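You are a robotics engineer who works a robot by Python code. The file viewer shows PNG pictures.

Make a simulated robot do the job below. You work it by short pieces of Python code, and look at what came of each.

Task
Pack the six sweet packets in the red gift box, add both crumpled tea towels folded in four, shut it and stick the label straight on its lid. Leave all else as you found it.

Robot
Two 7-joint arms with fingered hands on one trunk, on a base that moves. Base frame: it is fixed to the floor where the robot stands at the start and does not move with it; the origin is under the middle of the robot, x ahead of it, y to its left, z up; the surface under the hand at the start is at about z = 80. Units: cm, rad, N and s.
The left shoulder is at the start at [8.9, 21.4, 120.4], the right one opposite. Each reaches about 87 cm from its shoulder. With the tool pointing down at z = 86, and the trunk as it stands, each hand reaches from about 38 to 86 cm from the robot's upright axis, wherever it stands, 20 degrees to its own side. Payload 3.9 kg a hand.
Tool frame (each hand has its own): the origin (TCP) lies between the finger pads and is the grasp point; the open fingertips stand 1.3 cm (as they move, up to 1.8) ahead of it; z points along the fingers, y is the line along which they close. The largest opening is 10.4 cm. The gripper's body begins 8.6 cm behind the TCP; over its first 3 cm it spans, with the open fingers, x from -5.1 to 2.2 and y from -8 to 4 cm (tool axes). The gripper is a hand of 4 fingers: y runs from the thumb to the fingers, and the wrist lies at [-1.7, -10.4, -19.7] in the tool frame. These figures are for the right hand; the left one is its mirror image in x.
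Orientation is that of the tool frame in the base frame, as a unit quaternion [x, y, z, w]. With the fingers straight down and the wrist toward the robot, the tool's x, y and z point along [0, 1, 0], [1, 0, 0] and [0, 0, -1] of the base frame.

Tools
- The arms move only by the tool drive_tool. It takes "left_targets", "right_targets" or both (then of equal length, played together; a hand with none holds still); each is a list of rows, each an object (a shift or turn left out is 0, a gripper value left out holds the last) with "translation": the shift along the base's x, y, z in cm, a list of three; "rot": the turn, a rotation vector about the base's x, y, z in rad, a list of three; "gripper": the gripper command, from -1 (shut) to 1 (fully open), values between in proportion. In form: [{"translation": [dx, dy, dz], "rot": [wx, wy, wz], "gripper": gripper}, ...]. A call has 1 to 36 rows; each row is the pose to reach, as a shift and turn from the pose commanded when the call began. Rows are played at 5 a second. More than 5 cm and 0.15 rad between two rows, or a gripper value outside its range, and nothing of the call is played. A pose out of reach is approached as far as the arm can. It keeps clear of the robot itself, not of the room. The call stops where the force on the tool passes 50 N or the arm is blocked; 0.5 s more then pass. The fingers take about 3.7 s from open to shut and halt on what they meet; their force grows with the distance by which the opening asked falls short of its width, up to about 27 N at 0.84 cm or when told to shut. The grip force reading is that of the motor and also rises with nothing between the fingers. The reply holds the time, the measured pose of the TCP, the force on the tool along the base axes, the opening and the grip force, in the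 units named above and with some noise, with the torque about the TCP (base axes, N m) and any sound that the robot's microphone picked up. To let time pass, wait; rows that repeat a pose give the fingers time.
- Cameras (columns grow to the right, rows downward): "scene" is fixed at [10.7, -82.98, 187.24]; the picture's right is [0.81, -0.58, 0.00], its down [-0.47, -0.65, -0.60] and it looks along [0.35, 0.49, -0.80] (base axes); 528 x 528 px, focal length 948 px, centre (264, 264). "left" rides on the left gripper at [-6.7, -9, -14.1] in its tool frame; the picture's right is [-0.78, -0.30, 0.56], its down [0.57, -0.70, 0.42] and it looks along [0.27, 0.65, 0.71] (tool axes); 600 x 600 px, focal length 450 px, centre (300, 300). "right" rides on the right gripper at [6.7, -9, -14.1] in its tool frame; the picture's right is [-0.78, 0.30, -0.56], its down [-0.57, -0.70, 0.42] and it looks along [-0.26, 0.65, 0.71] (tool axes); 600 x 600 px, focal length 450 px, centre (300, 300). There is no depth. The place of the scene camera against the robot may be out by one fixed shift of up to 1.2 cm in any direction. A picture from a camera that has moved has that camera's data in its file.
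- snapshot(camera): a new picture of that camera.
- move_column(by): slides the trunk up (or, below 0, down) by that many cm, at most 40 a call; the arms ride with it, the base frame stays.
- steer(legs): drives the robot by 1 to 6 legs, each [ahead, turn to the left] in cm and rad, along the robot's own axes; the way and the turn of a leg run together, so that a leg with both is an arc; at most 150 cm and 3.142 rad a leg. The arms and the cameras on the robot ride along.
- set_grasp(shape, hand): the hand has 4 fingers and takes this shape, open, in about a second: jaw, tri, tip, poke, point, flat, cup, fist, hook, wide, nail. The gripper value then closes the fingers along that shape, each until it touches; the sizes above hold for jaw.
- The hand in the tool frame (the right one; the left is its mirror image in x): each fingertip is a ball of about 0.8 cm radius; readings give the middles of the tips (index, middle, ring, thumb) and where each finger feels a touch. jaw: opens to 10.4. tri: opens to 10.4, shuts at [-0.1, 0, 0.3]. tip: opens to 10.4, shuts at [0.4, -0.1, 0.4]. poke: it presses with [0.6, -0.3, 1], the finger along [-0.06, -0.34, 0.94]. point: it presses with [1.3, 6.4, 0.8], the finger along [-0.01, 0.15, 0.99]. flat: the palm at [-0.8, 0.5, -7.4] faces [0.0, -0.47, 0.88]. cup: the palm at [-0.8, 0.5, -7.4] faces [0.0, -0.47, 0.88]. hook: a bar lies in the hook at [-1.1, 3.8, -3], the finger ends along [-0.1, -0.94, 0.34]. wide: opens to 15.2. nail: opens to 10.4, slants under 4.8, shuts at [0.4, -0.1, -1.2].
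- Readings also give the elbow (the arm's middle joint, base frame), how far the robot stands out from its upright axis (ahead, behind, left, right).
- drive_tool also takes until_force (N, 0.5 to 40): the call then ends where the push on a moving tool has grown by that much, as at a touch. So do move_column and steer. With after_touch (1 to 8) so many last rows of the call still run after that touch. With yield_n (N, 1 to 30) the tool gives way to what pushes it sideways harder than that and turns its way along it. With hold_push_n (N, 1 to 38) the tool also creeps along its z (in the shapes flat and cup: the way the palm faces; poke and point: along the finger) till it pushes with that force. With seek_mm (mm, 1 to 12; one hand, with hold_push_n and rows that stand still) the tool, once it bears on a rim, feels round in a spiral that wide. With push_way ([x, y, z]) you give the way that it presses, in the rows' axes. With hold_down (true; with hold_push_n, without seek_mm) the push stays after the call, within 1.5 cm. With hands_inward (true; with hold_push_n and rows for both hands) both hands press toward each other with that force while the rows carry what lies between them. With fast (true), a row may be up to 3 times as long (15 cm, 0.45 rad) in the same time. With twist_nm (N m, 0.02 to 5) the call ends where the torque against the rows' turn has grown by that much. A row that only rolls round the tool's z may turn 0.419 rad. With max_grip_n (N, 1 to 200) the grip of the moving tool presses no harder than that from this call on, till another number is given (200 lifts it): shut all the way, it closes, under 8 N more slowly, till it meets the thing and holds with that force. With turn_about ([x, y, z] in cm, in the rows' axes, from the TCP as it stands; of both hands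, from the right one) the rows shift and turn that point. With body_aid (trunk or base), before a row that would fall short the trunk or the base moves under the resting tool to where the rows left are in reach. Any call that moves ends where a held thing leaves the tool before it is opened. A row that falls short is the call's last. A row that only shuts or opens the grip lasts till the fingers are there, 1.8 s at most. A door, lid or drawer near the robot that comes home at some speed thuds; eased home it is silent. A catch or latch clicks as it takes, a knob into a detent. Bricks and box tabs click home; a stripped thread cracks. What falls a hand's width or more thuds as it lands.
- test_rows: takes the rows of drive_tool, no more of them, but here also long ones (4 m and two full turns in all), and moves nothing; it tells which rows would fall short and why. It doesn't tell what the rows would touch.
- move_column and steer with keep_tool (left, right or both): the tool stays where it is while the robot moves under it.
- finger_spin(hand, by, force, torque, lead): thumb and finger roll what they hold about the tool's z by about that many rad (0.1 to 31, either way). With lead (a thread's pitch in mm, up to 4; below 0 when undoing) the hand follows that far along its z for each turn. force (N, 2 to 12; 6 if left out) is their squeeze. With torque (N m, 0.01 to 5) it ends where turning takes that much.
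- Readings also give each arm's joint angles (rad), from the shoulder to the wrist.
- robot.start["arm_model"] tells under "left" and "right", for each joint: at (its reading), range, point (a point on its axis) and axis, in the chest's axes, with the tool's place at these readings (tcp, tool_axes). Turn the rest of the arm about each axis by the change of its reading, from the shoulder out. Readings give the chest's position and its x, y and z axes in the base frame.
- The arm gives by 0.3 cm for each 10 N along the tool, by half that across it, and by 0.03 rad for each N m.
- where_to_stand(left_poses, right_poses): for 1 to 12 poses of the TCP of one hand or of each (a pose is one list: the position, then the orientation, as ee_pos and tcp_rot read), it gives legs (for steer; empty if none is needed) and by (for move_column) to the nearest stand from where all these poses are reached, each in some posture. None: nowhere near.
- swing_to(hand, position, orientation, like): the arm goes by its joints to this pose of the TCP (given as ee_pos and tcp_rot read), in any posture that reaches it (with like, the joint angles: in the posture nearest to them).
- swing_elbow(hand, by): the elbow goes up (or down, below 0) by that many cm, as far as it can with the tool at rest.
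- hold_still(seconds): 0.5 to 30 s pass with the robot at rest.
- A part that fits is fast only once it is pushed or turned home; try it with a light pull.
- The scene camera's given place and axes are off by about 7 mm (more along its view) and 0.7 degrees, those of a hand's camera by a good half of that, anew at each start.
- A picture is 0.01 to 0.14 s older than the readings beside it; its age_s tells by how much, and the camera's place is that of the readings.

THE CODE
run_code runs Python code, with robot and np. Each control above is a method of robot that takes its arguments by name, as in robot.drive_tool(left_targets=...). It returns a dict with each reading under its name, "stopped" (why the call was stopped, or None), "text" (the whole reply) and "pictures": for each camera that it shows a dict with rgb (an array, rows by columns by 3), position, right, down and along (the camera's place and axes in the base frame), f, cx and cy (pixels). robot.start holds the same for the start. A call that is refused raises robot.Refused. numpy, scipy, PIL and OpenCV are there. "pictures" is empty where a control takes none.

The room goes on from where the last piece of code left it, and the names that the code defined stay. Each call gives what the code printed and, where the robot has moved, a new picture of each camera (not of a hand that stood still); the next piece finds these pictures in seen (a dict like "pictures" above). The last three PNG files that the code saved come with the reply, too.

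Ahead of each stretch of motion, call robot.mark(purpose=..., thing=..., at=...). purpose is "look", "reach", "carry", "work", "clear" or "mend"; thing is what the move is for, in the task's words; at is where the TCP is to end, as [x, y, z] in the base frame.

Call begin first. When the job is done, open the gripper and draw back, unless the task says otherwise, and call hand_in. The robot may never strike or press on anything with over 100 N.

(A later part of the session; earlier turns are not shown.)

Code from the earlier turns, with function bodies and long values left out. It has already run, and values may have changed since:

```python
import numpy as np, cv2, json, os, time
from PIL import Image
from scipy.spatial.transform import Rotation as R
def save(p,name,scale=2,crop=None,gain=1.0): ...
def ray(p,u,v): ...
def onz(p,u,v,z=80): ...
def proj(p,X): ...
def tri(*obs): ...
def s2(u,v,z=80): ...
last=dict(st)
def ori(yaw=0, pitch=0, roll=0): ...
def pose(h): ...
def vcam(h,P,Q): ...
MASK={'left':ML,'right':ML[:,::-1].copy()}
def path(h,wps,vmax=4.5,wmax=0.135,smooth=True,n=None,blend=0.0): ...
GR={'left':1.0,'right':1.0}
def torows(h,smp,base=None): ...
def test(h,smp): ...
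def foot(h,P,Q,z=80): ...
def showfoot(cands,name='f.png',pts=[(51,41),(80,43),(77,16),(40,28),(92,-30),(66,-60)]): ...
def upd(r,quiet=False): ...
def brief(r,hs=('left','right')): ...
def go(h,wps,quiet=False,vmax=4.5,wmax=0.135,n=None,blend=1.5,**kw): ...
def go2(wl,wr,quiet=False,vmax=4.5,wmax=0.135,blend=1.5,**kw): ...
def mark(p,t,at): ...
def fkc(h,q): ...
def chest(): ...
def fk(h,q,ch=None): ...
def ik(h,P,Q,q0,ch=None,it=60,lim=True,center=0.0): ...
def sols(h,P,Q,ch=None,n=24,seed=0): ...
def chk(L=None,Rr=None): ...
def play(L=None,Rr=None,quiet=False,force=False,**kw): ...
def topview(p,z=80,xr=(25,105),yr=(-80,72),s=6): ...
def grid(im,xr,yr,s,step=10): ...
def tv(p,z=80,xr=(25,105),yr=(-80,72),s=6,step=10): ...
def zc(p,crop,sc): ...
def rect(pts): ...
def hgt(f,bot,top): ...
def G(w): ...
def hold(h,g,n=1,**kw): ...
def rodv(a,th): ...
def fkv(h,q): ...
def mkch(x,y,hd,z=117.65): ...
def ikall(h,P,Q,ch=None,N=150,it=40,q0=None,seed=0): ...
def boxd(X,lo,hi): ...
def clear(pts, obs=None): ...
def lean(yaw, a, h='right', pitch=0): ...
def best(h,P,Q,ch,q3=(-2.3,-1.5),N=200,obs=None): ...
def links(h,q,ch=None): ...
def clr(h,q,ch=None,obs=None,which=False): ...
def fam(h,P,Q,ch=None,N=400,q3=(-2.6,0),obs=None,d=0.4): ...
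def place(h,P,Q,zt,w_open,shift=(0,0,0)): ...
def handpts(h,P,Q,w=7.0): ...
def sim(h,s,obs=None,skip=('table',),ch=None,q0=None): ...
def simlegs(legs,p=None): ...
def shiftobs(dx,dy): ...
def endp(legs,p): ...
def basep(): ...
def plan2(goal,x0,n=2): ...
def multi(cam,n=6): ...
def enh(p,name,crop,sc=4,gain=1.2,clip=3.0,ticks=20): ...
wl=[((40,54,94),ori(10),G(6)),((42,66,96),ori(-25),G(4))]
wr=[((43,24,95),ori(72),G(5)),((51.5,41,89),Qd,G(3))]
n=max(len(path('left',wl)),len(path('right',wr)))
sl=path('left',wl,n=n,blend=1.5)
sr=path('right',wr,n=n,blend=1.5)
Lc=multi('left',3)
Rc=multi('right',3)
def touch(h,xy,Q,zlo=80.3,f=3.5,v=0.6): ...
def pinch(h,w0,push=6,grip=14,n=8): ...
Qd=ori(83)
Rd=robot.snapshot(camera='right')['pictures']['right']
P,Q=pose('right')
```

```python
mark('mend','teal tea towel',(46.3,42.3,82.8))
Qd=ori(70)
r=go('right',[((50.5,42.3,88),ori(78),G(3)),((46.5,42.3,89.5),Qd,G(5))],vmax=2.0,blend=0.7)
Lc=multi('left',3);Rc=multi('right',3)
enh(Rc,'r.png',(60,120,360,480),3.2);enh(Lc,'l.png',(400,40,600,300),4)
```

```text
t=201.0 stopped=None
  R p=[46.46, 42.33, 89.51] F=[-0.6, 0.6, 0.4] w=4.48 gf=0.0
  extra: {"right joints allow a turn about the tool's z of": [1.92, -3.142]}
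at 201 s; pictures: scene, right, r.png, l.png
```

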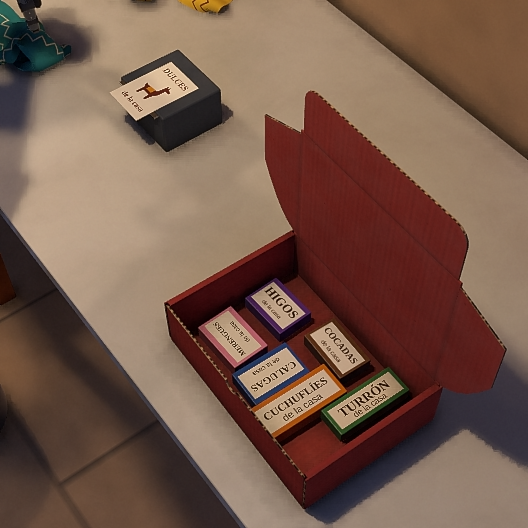

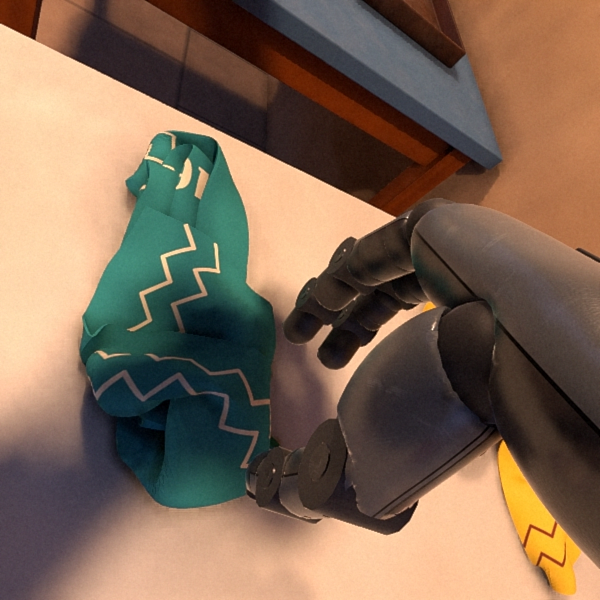

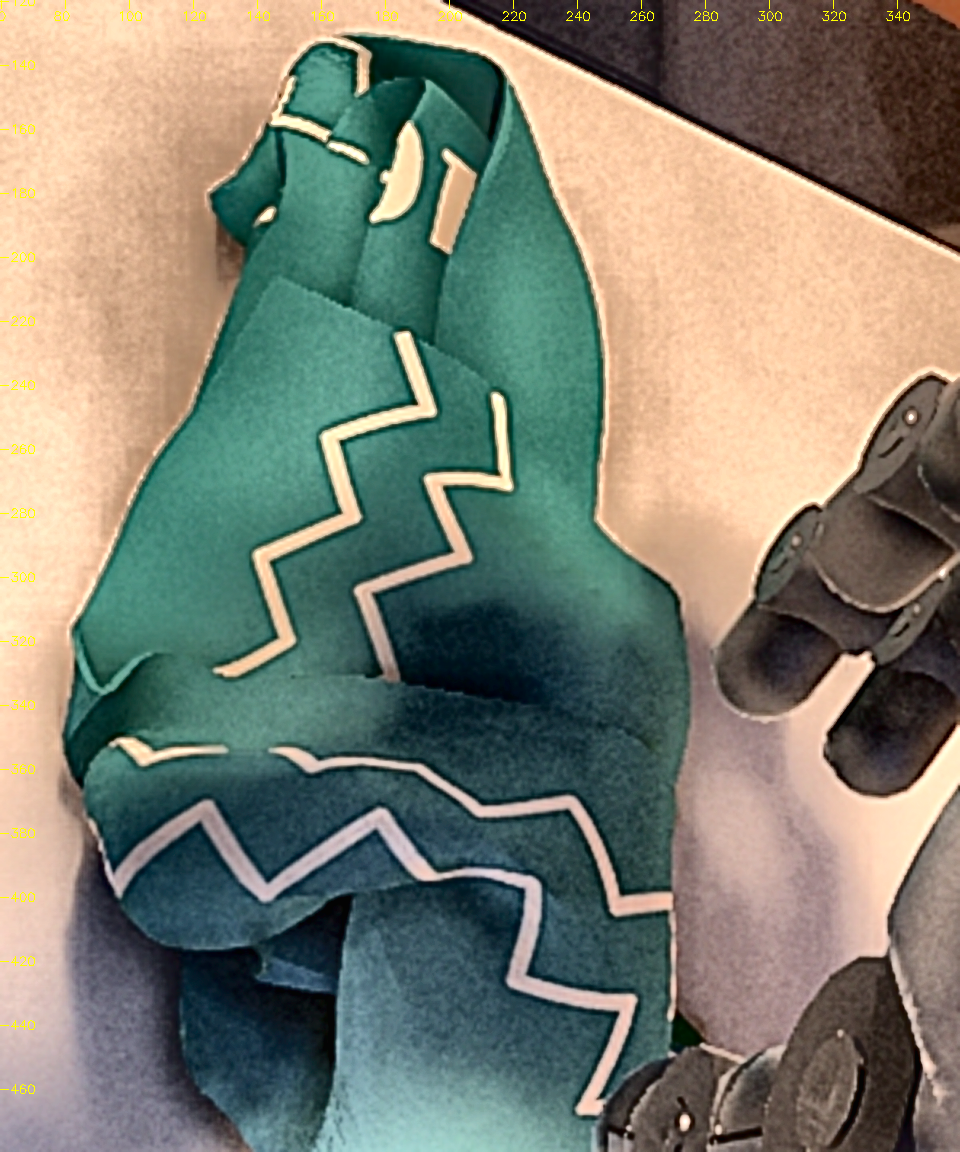

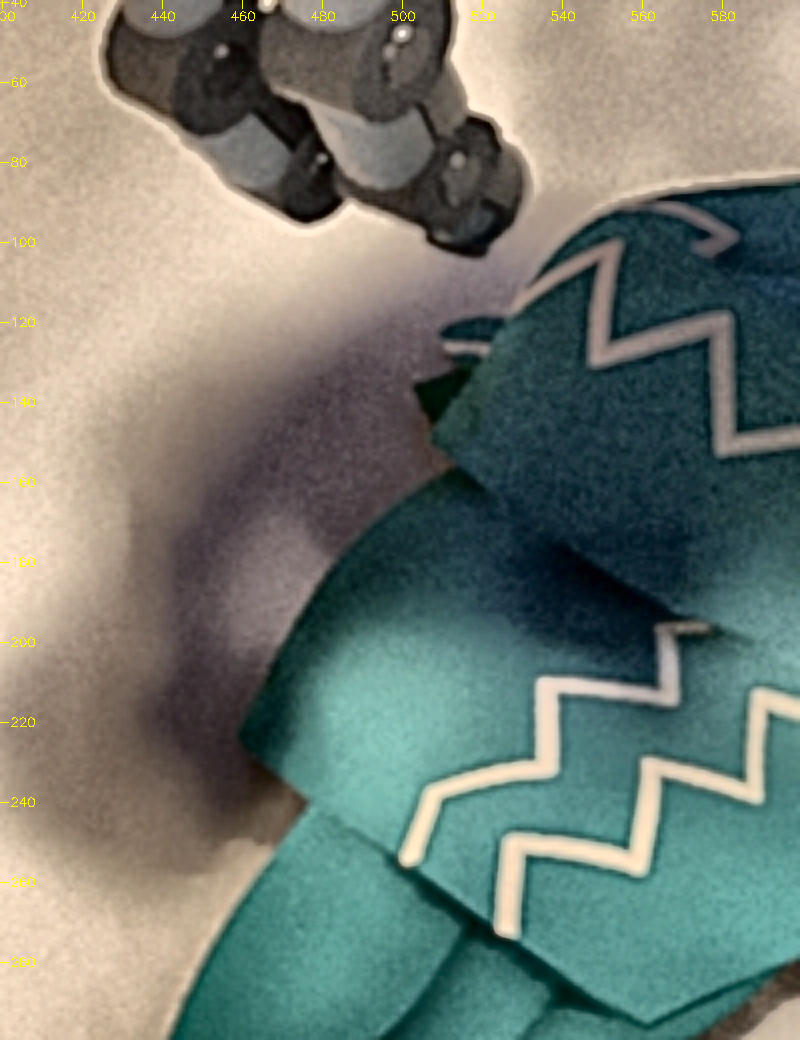

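```python
r=go('right',[((45.9,42.3,86),Qd,G(5.2)),((45.9,42.3,82.8),Qd,G(5.2))],vmax=1.8,blend=0.5)
Rd=robot.snapshot(camera='right')['pictures']['right']
r=hold('right',-1,2,max_grip_n=20);print(last['right_fingertips'])
Re=robot.snapshot(camera='right')['pictures']['right']
P,Q=pose('right')
mark('work','teal tea towel',(46,42,100))
r=go('right',[(P+[0,0,3],Q),(P+[0,0,14],Q)],vmax=2)
print(last['right_fingertips'])
Image.fromarray(np.hstack([enh(x,None,(150,250,400,530),2.6,clip=2) for x in (Rd,Re)])).save('r0.png')
```

```text
t=202.5 stopped=None
  R p=[45.95, 42.24, 82.77] F=[-0.6, 0.3, 0.7] w=5.09 gf=0.1
  extra: {"right joints allow a turn about the tool's z of": [2.269, -3.142]}
t=205.8 stopped=None
  R p=[45.96, 42.27, 82.78] F=[-0.6, 0.4, 0.2] w=0.0 gf=19.5
  extra: {'left_mean force': [0.43, -0.24, -0.18], 'right_mean force': [-0.62, 0.33, 0.41], "right joints allow a turn about the tool's z of": [2.269, -3.142]}
[[0.62, 0.48, 0.48], [-1.08, 0.2, 0.39], [-3.0, -0.7, -6.02], [-0.06, -0.92, 0.46]]
t=207.9 stopped=None
  R p=[45.92, 42.32, 96.82] F=[-0.5, 0.4, 0.0] w=0.0 gf=19.8
  extra: {"right joints allow a turn about the tool's z of": [1.571, -3.142]}
[[0.62, 0.48, 0.48], [-1.08, 0.2, 0.39], [-3.01, -0.37, -6.57], [-0.06, -0.92, 0.46]]
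at 208 s; pictures: scene, right, r0.png
```

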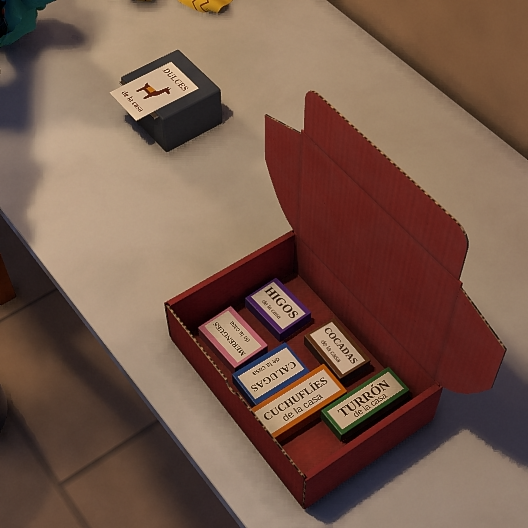

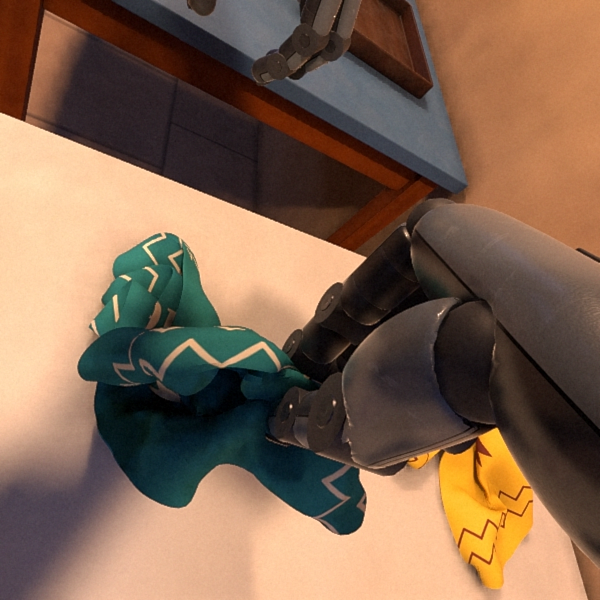

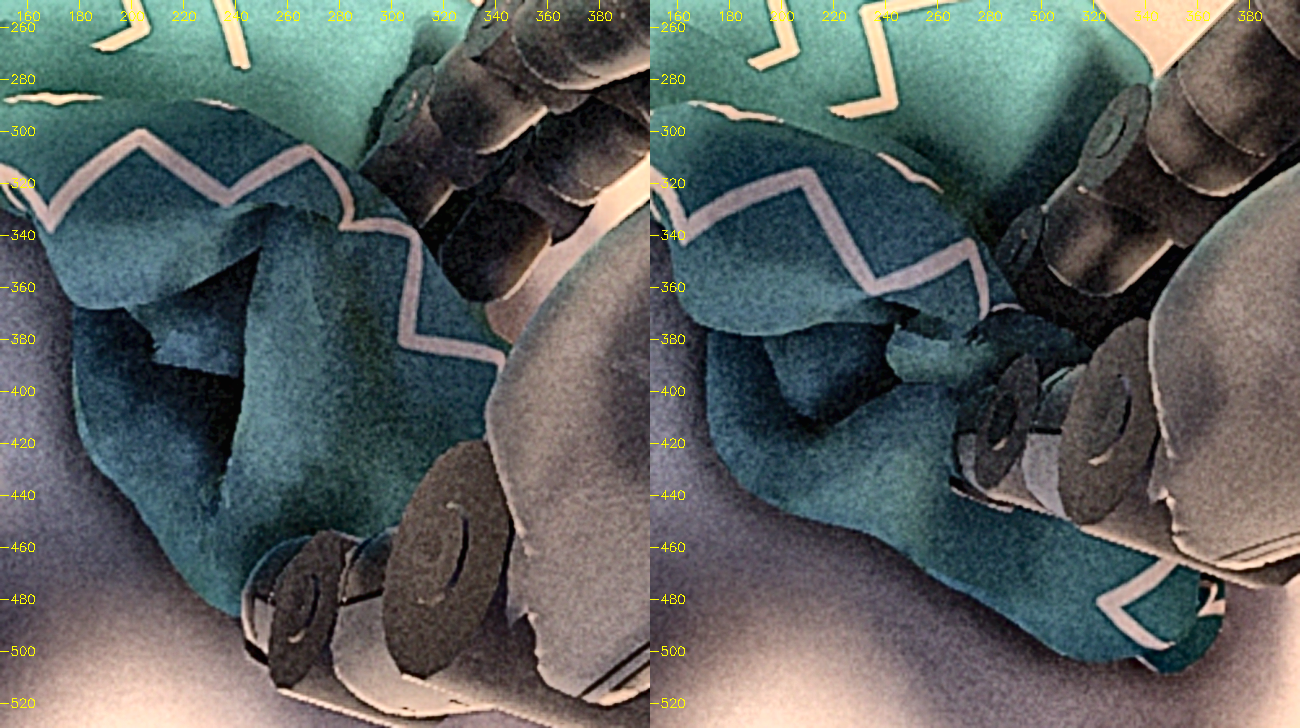

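```python
Lc=multi('left',3);Rc=multi('right',3)
enh(Rc,'r.png',(60,220,400,550),3.5);enh(Lc,'l.png',(380,0,600,420),3)
```

```text
at 208 s; pictures: r.png, l.png
```

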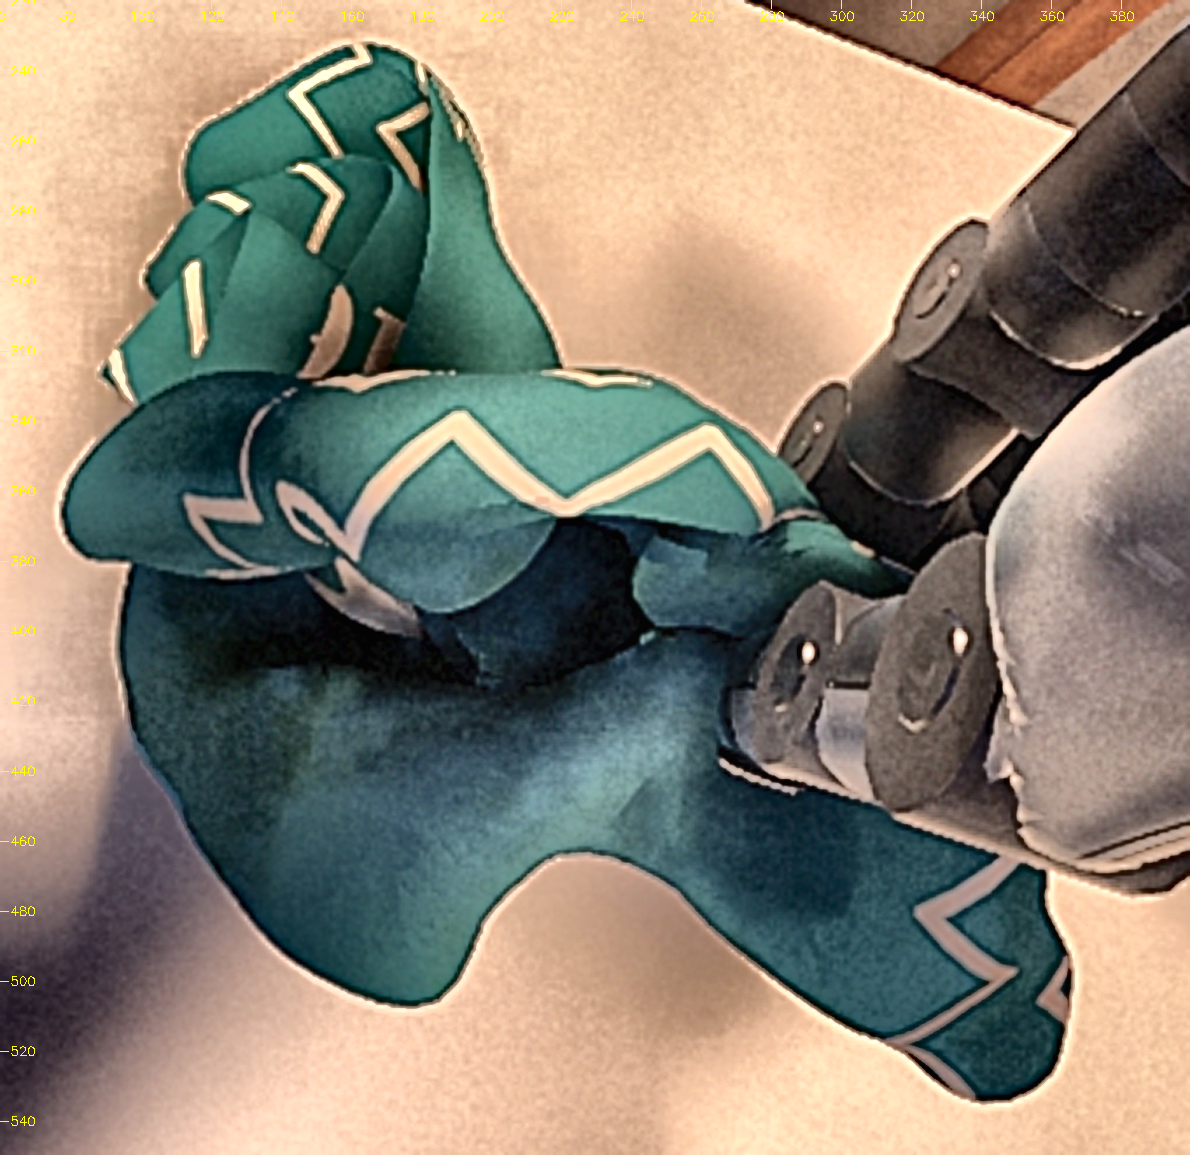

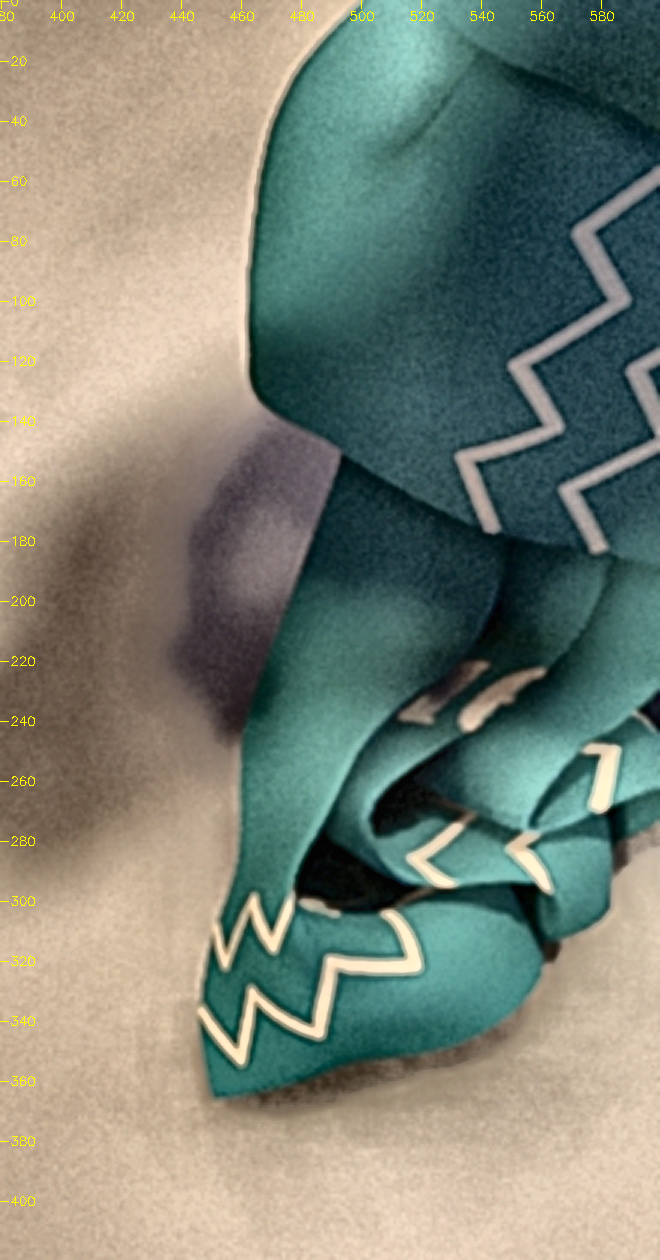

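```python
def vis(h,P,Q,X):
    c=vcam(h,P,Q);X=np.array(X,float);uv=proj(c,X);dep=(X-c['position'])@c['along']
    ok=(dep>0)&(uv>=5).all(-1)&(uv<595).all(-1);ui=np.clip(uv,0,599).astype(int)
    return ok&(MASK[h][ui[...,1],ui[...,0]]==0),uv
X=np.array([(46+dx,38+dy,z) for z in range(82,123,5) for dx in (-7,0,7) for dy in (-5,5)])
res=[]
for yaw in (-60,-40,-20,0,20):
  for pitch in (0,15,30):
    for roll in (-70,-55,-40,-20):
      for P in [(38,68,100),(38,68,108),(36,62,100),(44,70,100),(44,70,108),(36,62,106)]:
        Q=ori(yaw,pitch,roll);v,uv=vis('left',P,Q,X);res.append((v.mean(),yaw,pitch,roll,P))
res.sort(key=lambda x:-x[0])
k=0
for v,yaw,pitch,roll,P in res[:60]:
    q,m,pts=ikall('left',P,ori(yaw,pitch,roll),q0=last['left_joint angles'])
    if len(q): print(round(v,2),yaw,pitch,roll,P,q[0],round(m[0],2));k+=1
    if k>14:break
print(test('right',path('right',[((46,38,120),ori(70))])))
```

```text
1.0 -40 30 -55 (44, 70, 100) [ 0.53  1.28 -0.56  1.5   2.84 -1.23 -0.8 ] 0.02
0.96 -40 30 -20 (38, 68, 108) [ 1.91  2.1  -1.93  2.3   2.84 -0.57 -0.89] 0.02
0.96 -20 30 -55 (38, 68, 100) [ 1.13  1.81 -1.87  2.14  0.64  0.82  1.29] 0.37
0.94 -40 15 -70 (44, 70, 100) [ 0.7   1.21 -0.73  1.33  2.84 -1.4  -0.49] 0.02
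0.94 -40 30 -55 (44, 70, 108) [ 0.53  1.35 -0.41  1.59  2.84 -1.22 -0.62] 0.02
0.94 -40 30 -20 (36, 62, 106) [ 1.92  2.05 -1.97  2.49  2.74 -0.35 -0.79] 0.03
0.94 -20 30 -55 (36, 62, 100) [ 1.08  1.8  -1.81  2.33  0.78  0.66  1.11] 0.18
0.93 -60 30 -40 (44, 70, 108) [ 0.88  1.37 -0.73  1.48  2.84 -1.4  -0.83] 0.02
0.93 -40 0 -55 (44, 70, 108) [ 1.31  1.51 -1.28  1.58  2.84 -1.24 -0.29] 0.02
0.93 -20 15 -70 (38, 68, 100) [-0.01  1.38 -0.15  1.91  2.84 -0.9  -0.45] 0.02
0.93 -20 30 -70 (38, 68, 100) [-0.06  1.2  -0.07  1.86  2.84 -0.98 -0.69] 0.02
0.93 -20 30 -55 (36, 62, 106) [ 1.74  1.92 -2.37  2.39  0.66  0.63  1.31] 0.13
0.91 -60 30 -40 (44, 70, 100) [ 0.85  1.3  -0.88  1.41  2.84 -1.37 -1.  ] 0.02
0.91 -40 30 -55 (38, 68, 100) [ 0.23  1.36 -0.33  1.77  2.84 -1.13 -0.79] 0.02
0.91 -40 30 -40 (44, 70, 100) [ 0.48  1.47 -0.56  1.72  2.84 -0.96 -0.91] 0.02
every row is in reach
right fingertips at the last pose, as now bent (base frame): [[45.5, 38.7, 119.4], [47.1, 37.8, 119.4], [48.7, 36.6, 126.4], [45.7, 37.0, 119.5]]
at 208 s; pictures: scene
```

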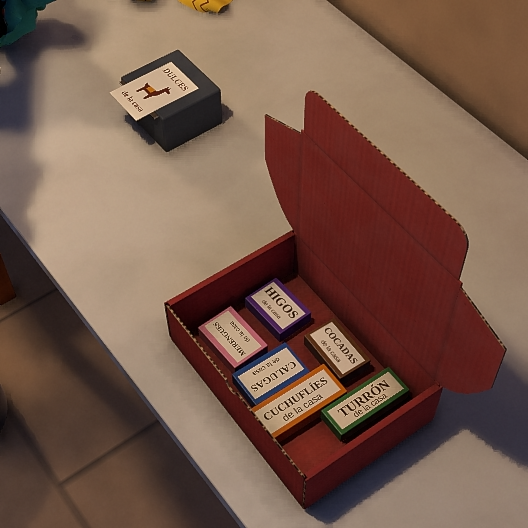

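```python
mark('work','teal tea towel',(46,38,120))
wl=[((38,68,100),ori(-20,28,-52),G(4))];wr=[((46,38,120),ori(70))]
n=max(len(path('left',wl)),len(path('right',wr,vmax=2.5)))
sl=path('left',wl,n=n);sr=path('right',wr,n=n);sim('left',sl);sim('right',sr)
r=play(sl,sr);print(last['left_joint angles'],last['right_joint angles'])
```

```text
sim: n=11 ikfail=5 arm 26.9 (table4 row 5) hand 40.7 (holder row 0) qend=[ 1.44  1.89 -1.67  2.34  2.5  -0.28 -0.42]
sim: n=11 ikfail=0 arm 16.5 (table0 row 0) hand 20.6 (holder row 0) qend=[ 1.06  0.76 -0.19  1.95  1.56 -1.83  0.02]
t=212.6 stopped=None
  L p=[38.01, 68.01, 100.03] F=[0.4, -0.3, -0.4] w=3.74 gf=0.0
  R p=[45.99, 37.98, 119.95] F=[-0.5, 0.1, -0.6] w=0.0 gf=20.2
  extra: {"left joints allow a turn about the tool's z of": [2.967, -3.142], "right joints allow a turn about the tool's z of": [3.491, -1.571]}
[-0.218, 0.791, 0.274, 2.185, 2.016, -1.016, -0.206] [1.086, 0.867, -0.26, 1.957, 1.637, -1.733, 0.021]
at 213 s; pictures: scene, right, left
```

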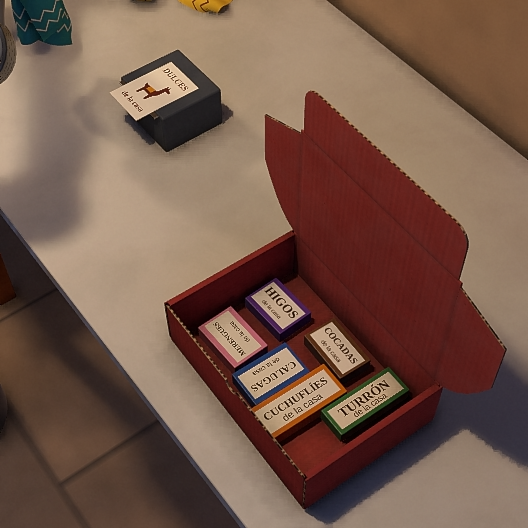

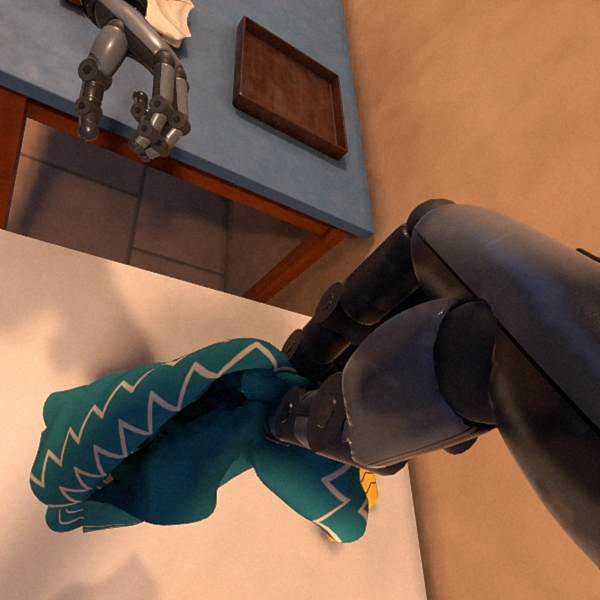

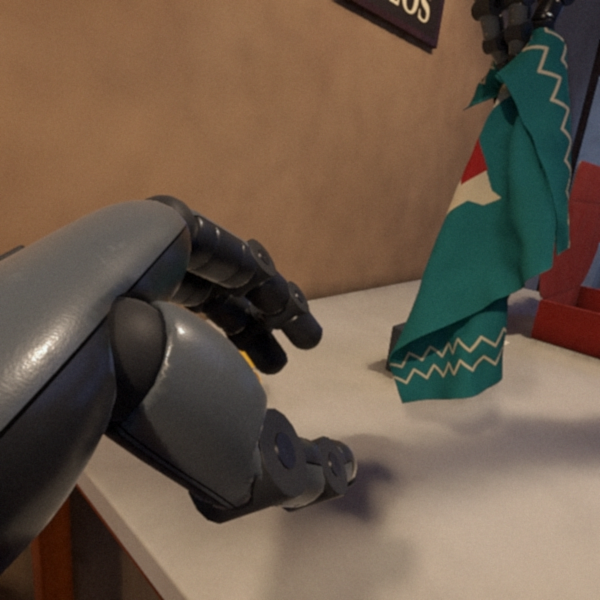

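```python
Lc=multi('left',4);Rc=multi('right',4);Sc=multi('scene',3)
enh(Lc,'l.png',(360,0,600,420),3.3,gain=1.5);enh(Rc,'r.png',(10,320,400,560),3.5,gain=1.6);enh(Sc,'s.png',(0,0,120,80),7,gain=1.5)
print(last['left_elbow'],last['right_elbow'])
```

```text
[-4.42, 89.0, 98.2] [28.01, 8.31, 114.8]
at 216 s; pictures: l.png, r.png, s.png
```

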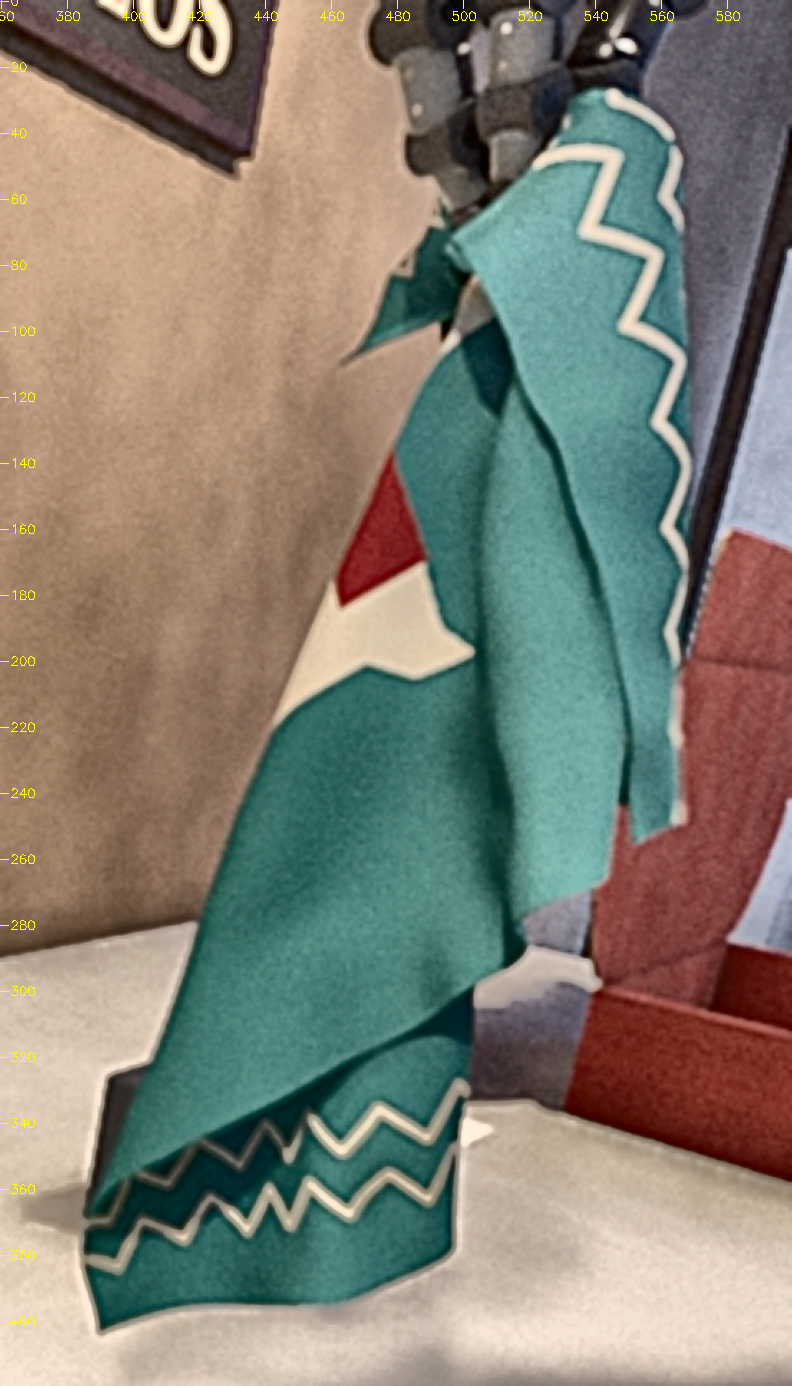

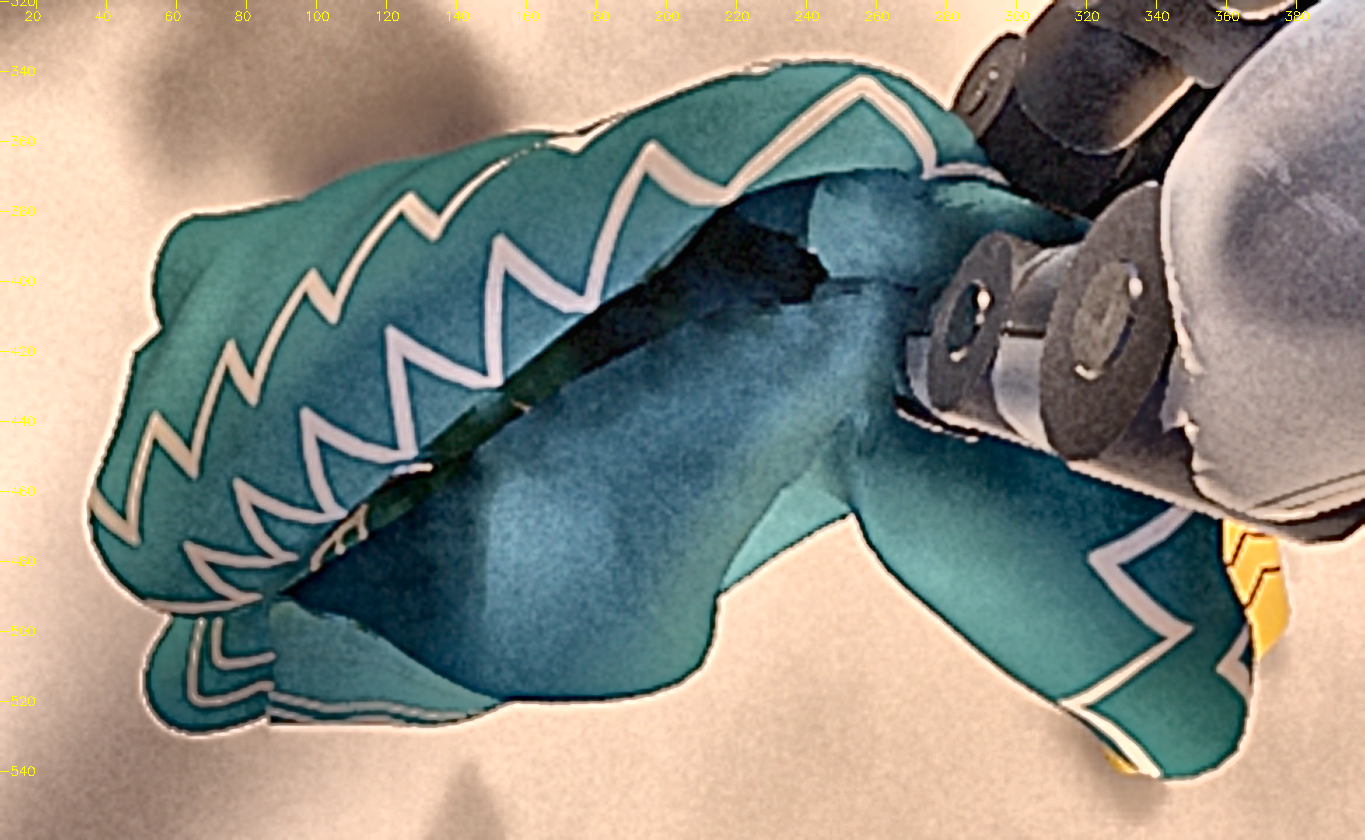

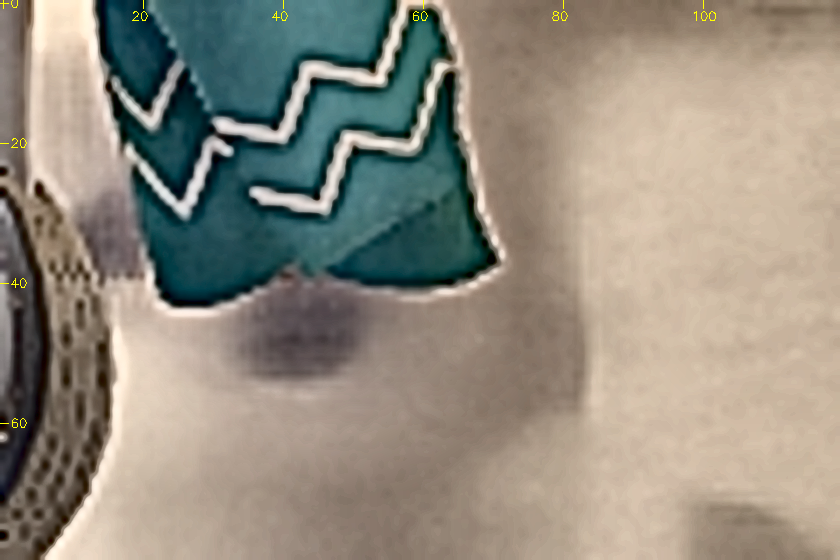

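```python
for nm,a,b in [('B',(552,255),(47,420)),('Bz0',(567,249),(36,460)),('Bz',(563,222),(53,438)),('Bz',(562,192),(75,417)),('Bz',(561,160),(99,397)),('Bz',(558,129),(126,376)),('fold',(543,266),(55,405)),('C1',(390,403),(140,440))]:
    print(nm,tri((Lc,*a),(Rc,*b)))
# scene camera in the present odometric frame
def sframe(p,dx,dy,th,c=(60,0)):
    Rz=R.from_euler('z',th,degrees=True);c=np.array([c[0],c[1],0.]);q=dict(p)
    q['position']=Rz.apply(np.array(p['position'])-c)+c+[dx,dy,0]
    for k in ('right','down','along'): q[k]=Rz.apply(p[k])
    return q
Sf=sframe(Sc,-4.1,1.4,0.8)
print('C2',tri((Sf,42,39),(Rc,86,527)),'fold',tri((Sf,23,43),(Rc,58,527)),tri((Sf,23,43),(Lc,497,379)))
for z in (84,85,86): print(z,onz(Lc,390,403,z),proj(Sf,onz(Lc,390,403,z)),proj(Rc,onz(Lc,390,403,z)))
```

```text
B (array([ 38.78,  39.27, 103.8 ]), [0.13, 0.13])
Bz0 (array([ 38.64,  36.88, 104.27]), [0.04, 0.04])
Bz (array([ 39.08,  37.73, 106.45]), [0.08, 0.08])
Bz (array([ 39.54,  38.38, 108.8 ]), [0.05, 0.05])
Bz (array([ 40.03,  38.86, 111.22]), [0.04, 0.04])
Bz (array([ 40.61,  39.35, 113.47]), [0.06, 0.06])
fold (array([ 38.95,  40.43, 102.94]), [0.05, 0.05])
C1 (array([48.89, 43.04, 86.71]), [0.3, 0.3])
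C2 (array([45.64, 34.63, 89.05]), [0.67, 0.67]) fold (array([42.94, 34.53, 89.85]), [0.22, 0.22]) (array([42.88, 34.23, 89.97]), [0.22, 0.22])
84 [52.11 38.36 84.  ] [68.91 37.89] [157.27 495.07]
85 [51.06 40.07 85.  ] [57.4  29.93] [153.38 475.07]
86 [50.   41.78 86.  ] [45.84 21.94] [149.44 454.78]
at 216 s; pictures: none, as the robot has not moved
```

```python
mark('reach','teal tea towel corner',(46,44,93))
wl=[((44,60,96),ori(-5,10,-65),G(4))];wr=[((46,37,127),ori(150))]
n=max(len(path('left',wl)),len(path('right',wr,wmax=0.11)))
sl=path('left',wl,n=n);sr=path('right',wr,n=n);sim('left',sl);sim('right',sr)
print(chk(sl,sr)[1]);print(vis('left',wl[0][0],wl[0][1],[(47,43,91),(47,43,100),(47,36,93)]))
```

```text
sim: n=14 ikfail=0 arm 17.1 (table4 row 13) hand 36.5 (holder row 13) qend=[-0.04  0.85 -0.15  2.17  1.62 -0.65  0.41]
sim: n=14 ikfail=6 arm 29.5 (holder0 row 0) hand 35.1 (holder row 0) qend=[ 1.37  0.79 -0.36  1.5   2.06 -1.99 -0.7 ]
every row is in reach
left fingertips at the last pose, as now bent (base frame): [[46.5, 59.0, 97.1], [47.0, 59.8, 95.3], [43.9, 66.2, 95.4], [41.1, 59.9, 95.3]]
right fingertips at the last pose, as now bent (base frame): [[45.1, 36.7, 126.5], [46.4, 38.1, 126.5], [47.9, 39.4, 133.5], [46.8, 36.6, 126.6]]
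(array([ True,  True,  True]), array([[441.3 , 404.7 ],
       [519.09, 302.6 ],
       [509.32, 382.57]]))
at 216 s; pictures: scene
```

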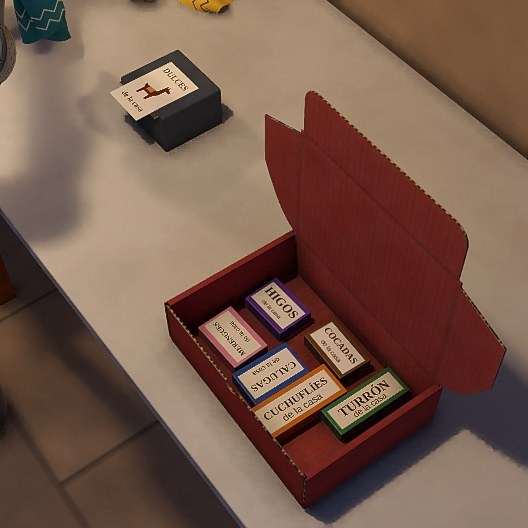

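```python
r=play(sl,sr);print(last['left_joint angles'],last['right_joint angles'])
time.sleep(1.0)
Lc=multi('left',3);Rc=multi('right',3)
enh(Lc,'l.png',(330,120,600,480),3.5,gain=1.5);enh(Rc,'r.png',(10,320,400,580),3.3,gain=1.6)
```

```text
t=218.8 stopped=None
  L p=[44.0, 59.96, 95.96] F=[0.4, -0.1, -0.3] w=3.74 gf=0.1
  R p=[45.95, 37.07, 127.02] F=[0.0, 0.3, -0.4] w=0.0 gf=20.2
  extra: {"left joints allow a turn about the tool's z of": [3.316, -3.142], "right joints allow a turn about the tool's z of": [4.538, 0.0]}
[-0.038, 0.846, -0.154, 2.166, 1.62, -0.653, 0.41] [2.182, 0.871, -1.662, 1.054, 2.859, -2.009, -1.674]
at 220 s; pictures: scene, right, left, l.png, r.png
```

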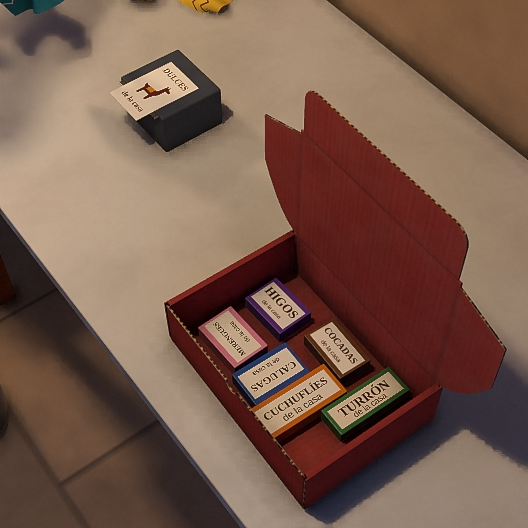

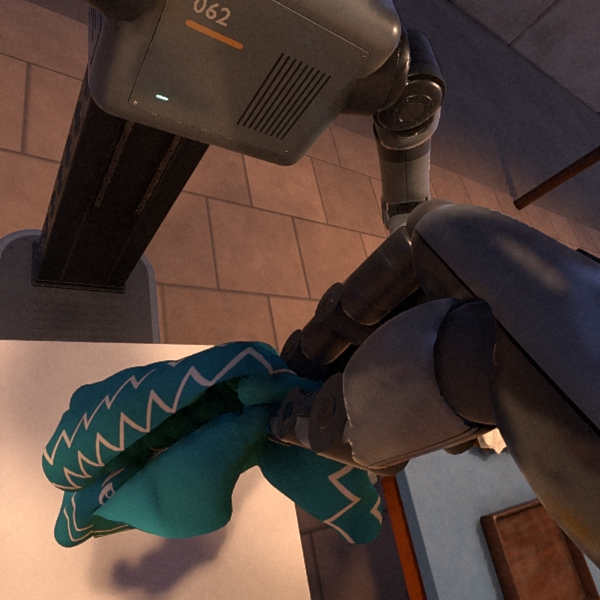

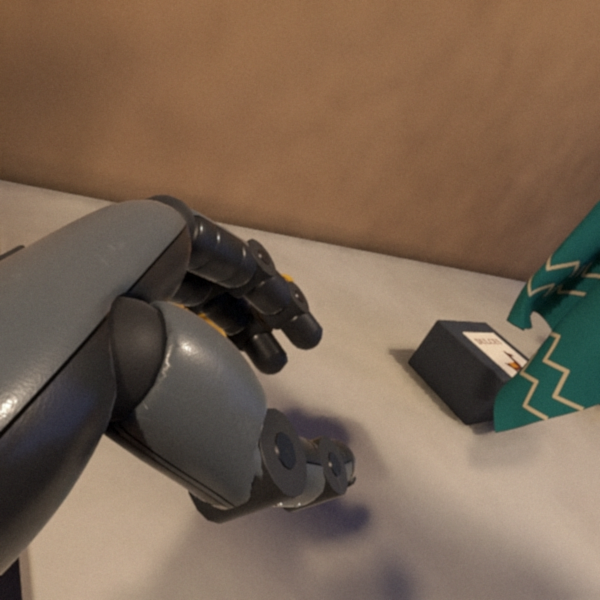

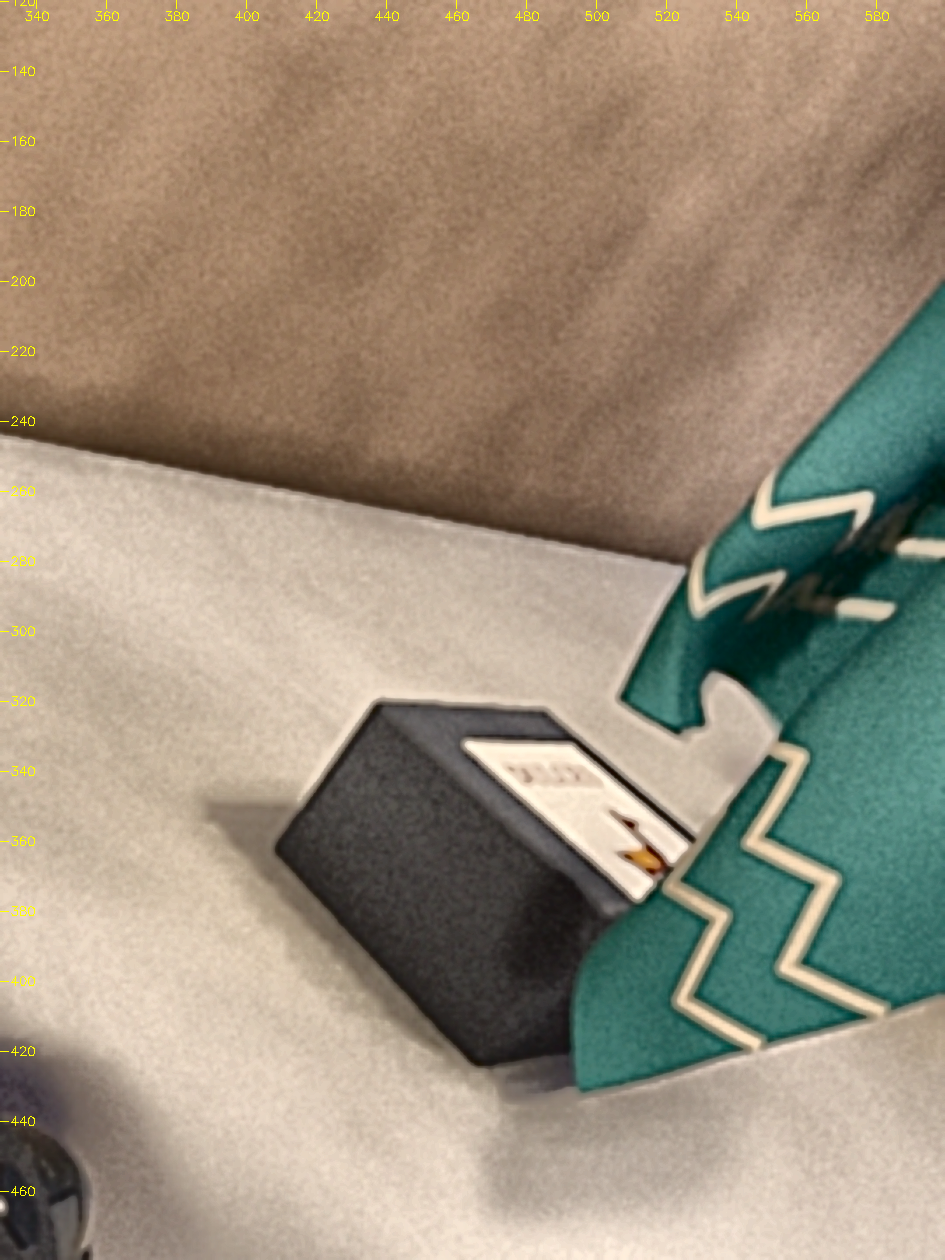

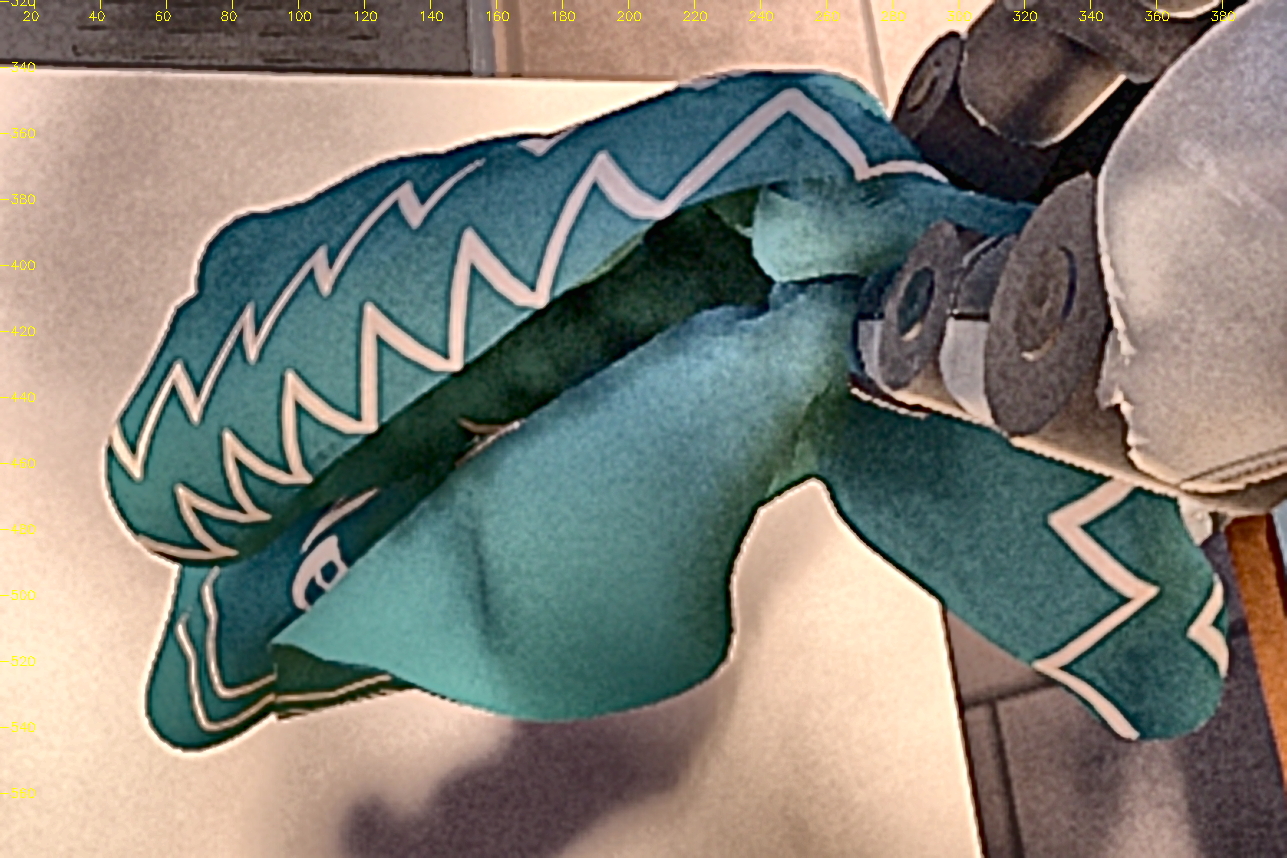

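```python
Sc=multi('scene',3);Sf=sframe(Sc,-4.1,1.4,0.8)
enh(Sc,'s.png',(0,0,100,70),10,gain=1.5,ticks=10)
for z in (89,90,91,92,93,94): X=onz(Lc,496,431,z);print(z,X,proj(Sf,X),proj(Rc,X))
print('column',onz(Rc,33,283,28),onz(Rc,125,288,28),onz(Rc,157,300,25),'chest bottom',onz(Rc,290,163,103),onz(Rc,100,115,103))
```

```text
89 [45.41 35.66 89.  ] [33.83 37.97] [ 73.12 493.69]
90 [44.75 37.69 90.  ] [23.01 27.57] [ 98.02 483.35]
91 [44.09 39.72 91.  ] [12.19 17.17] [122.16 473.32]
92 [43.43 41.76 92.  ] [1.36 6.77] [145.57 463.6 ]
93 [42.77 43.79 93.  ] [-9.47 -3.64] [168.29 454.16]
94 [42.11 45.82 94.  ] [-20.3  -14.05] [190.34 445.  ]
column [-9.1 33.8 28. ] [-11.48  55.42  28.  ] [-10.76  65.19  25.  ] chest bottom [  5.62  58.24 103.  ] [  8.98  33.2  103.  ]
at 220 s; pictures: s.png
```

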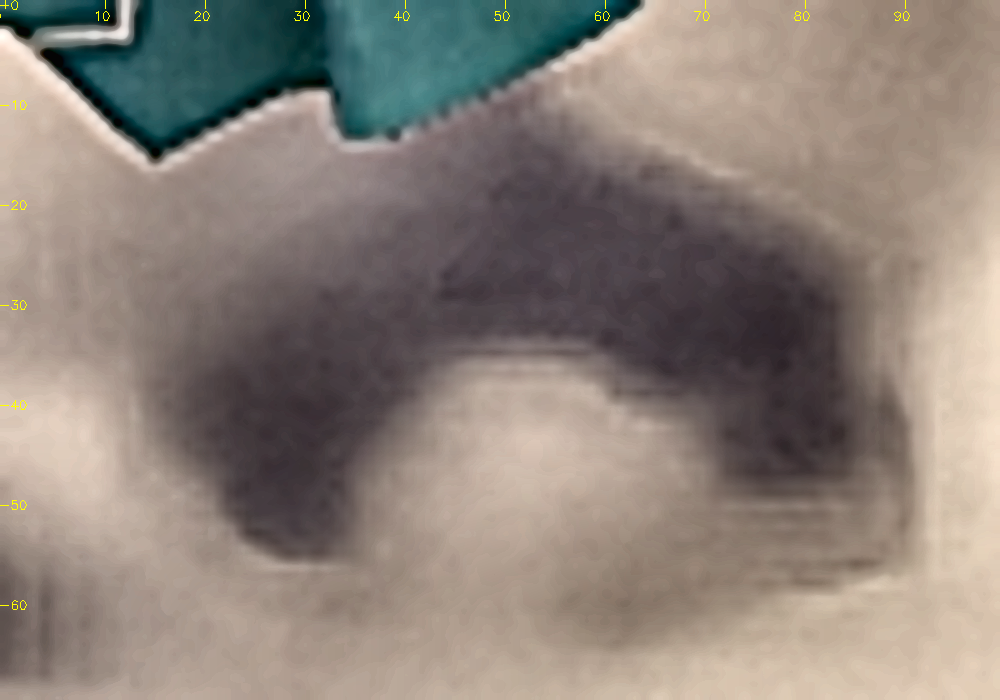

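```python
print(Lc['position'])
for nm,a,b in [('tip',(496,431),(15,15.7)),('z0',(546,418),(3,3.5)),('z1',(524,405),(12.3,3))]:
    print(nm,tri((Lc,*a),(Sf,*b)))
# hem: intersect scene pixels along the hem with left rays along the outline
hemL=[(494,420),(493,410),(496,395),(503,386),(520,372)]
for a in hemL:
    print(a,min((tri((Lc,*a),(Sf,*b))[1][0],tuple(tri((Lc,*a),(Sf,*b))[0].round(1)),tuple(np.round(b,1))) for b in np.linspace((15,15.7),(32,8),18)))
print('C2',tri((Lc,508,320),(Sf,34,13)),tri((Lc,508,320),(Rc,93,537)),tri((Sf,34,13),(Rc,93,537)))
```

```text
[ 34.01  70.77 106.27]
tip (array([44.35, 39.61, 91.04]), [0.24, 0.24])
z0 (array([42.78, 39.23, 94.22]), [0.35, 0.35])
z1 (array([44.27, 39.15, 93.76]), [0.28, 0.28])
(494, 420) (0.03, (np.float64(44.8), np.float64(39.4), np.float64(91.3)), (np.float64(17.0), np.float64(14.8)))
(493, 410) (0.01, (np.float64(45.4), np.float64(39.0), np.float64(91.7)), (np.float64(21.0), np.float64(13.0)))
(496, 395) (0.01, (np.float64(46.2), np.float64(38.3), np.float64(92.3)), (np.float64(27.0), np.float64(10.3)))
(503, 386) (0.0, (np.float64(46.5), np.float64(37.5), np.float64(92.9)), (np.float64(30.0), np.float64(8.9)))
(520, 372) (0.17, (np.float64(46.6), np.float64(36.2), np.float64(94.1)), (np.float64(32.0), np.float64(8.0)))
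C2 (array([48.11, 35.59, 95.27]), [2.42, 2.42]) (array([49.78, 36.15, 96.7 ]), [0.2, 0.2]) (array([48.36, 37.7 , 91.3 ]), [1.25, 1.25])
at 220 s; pictures: none, as the robot has not moved
```

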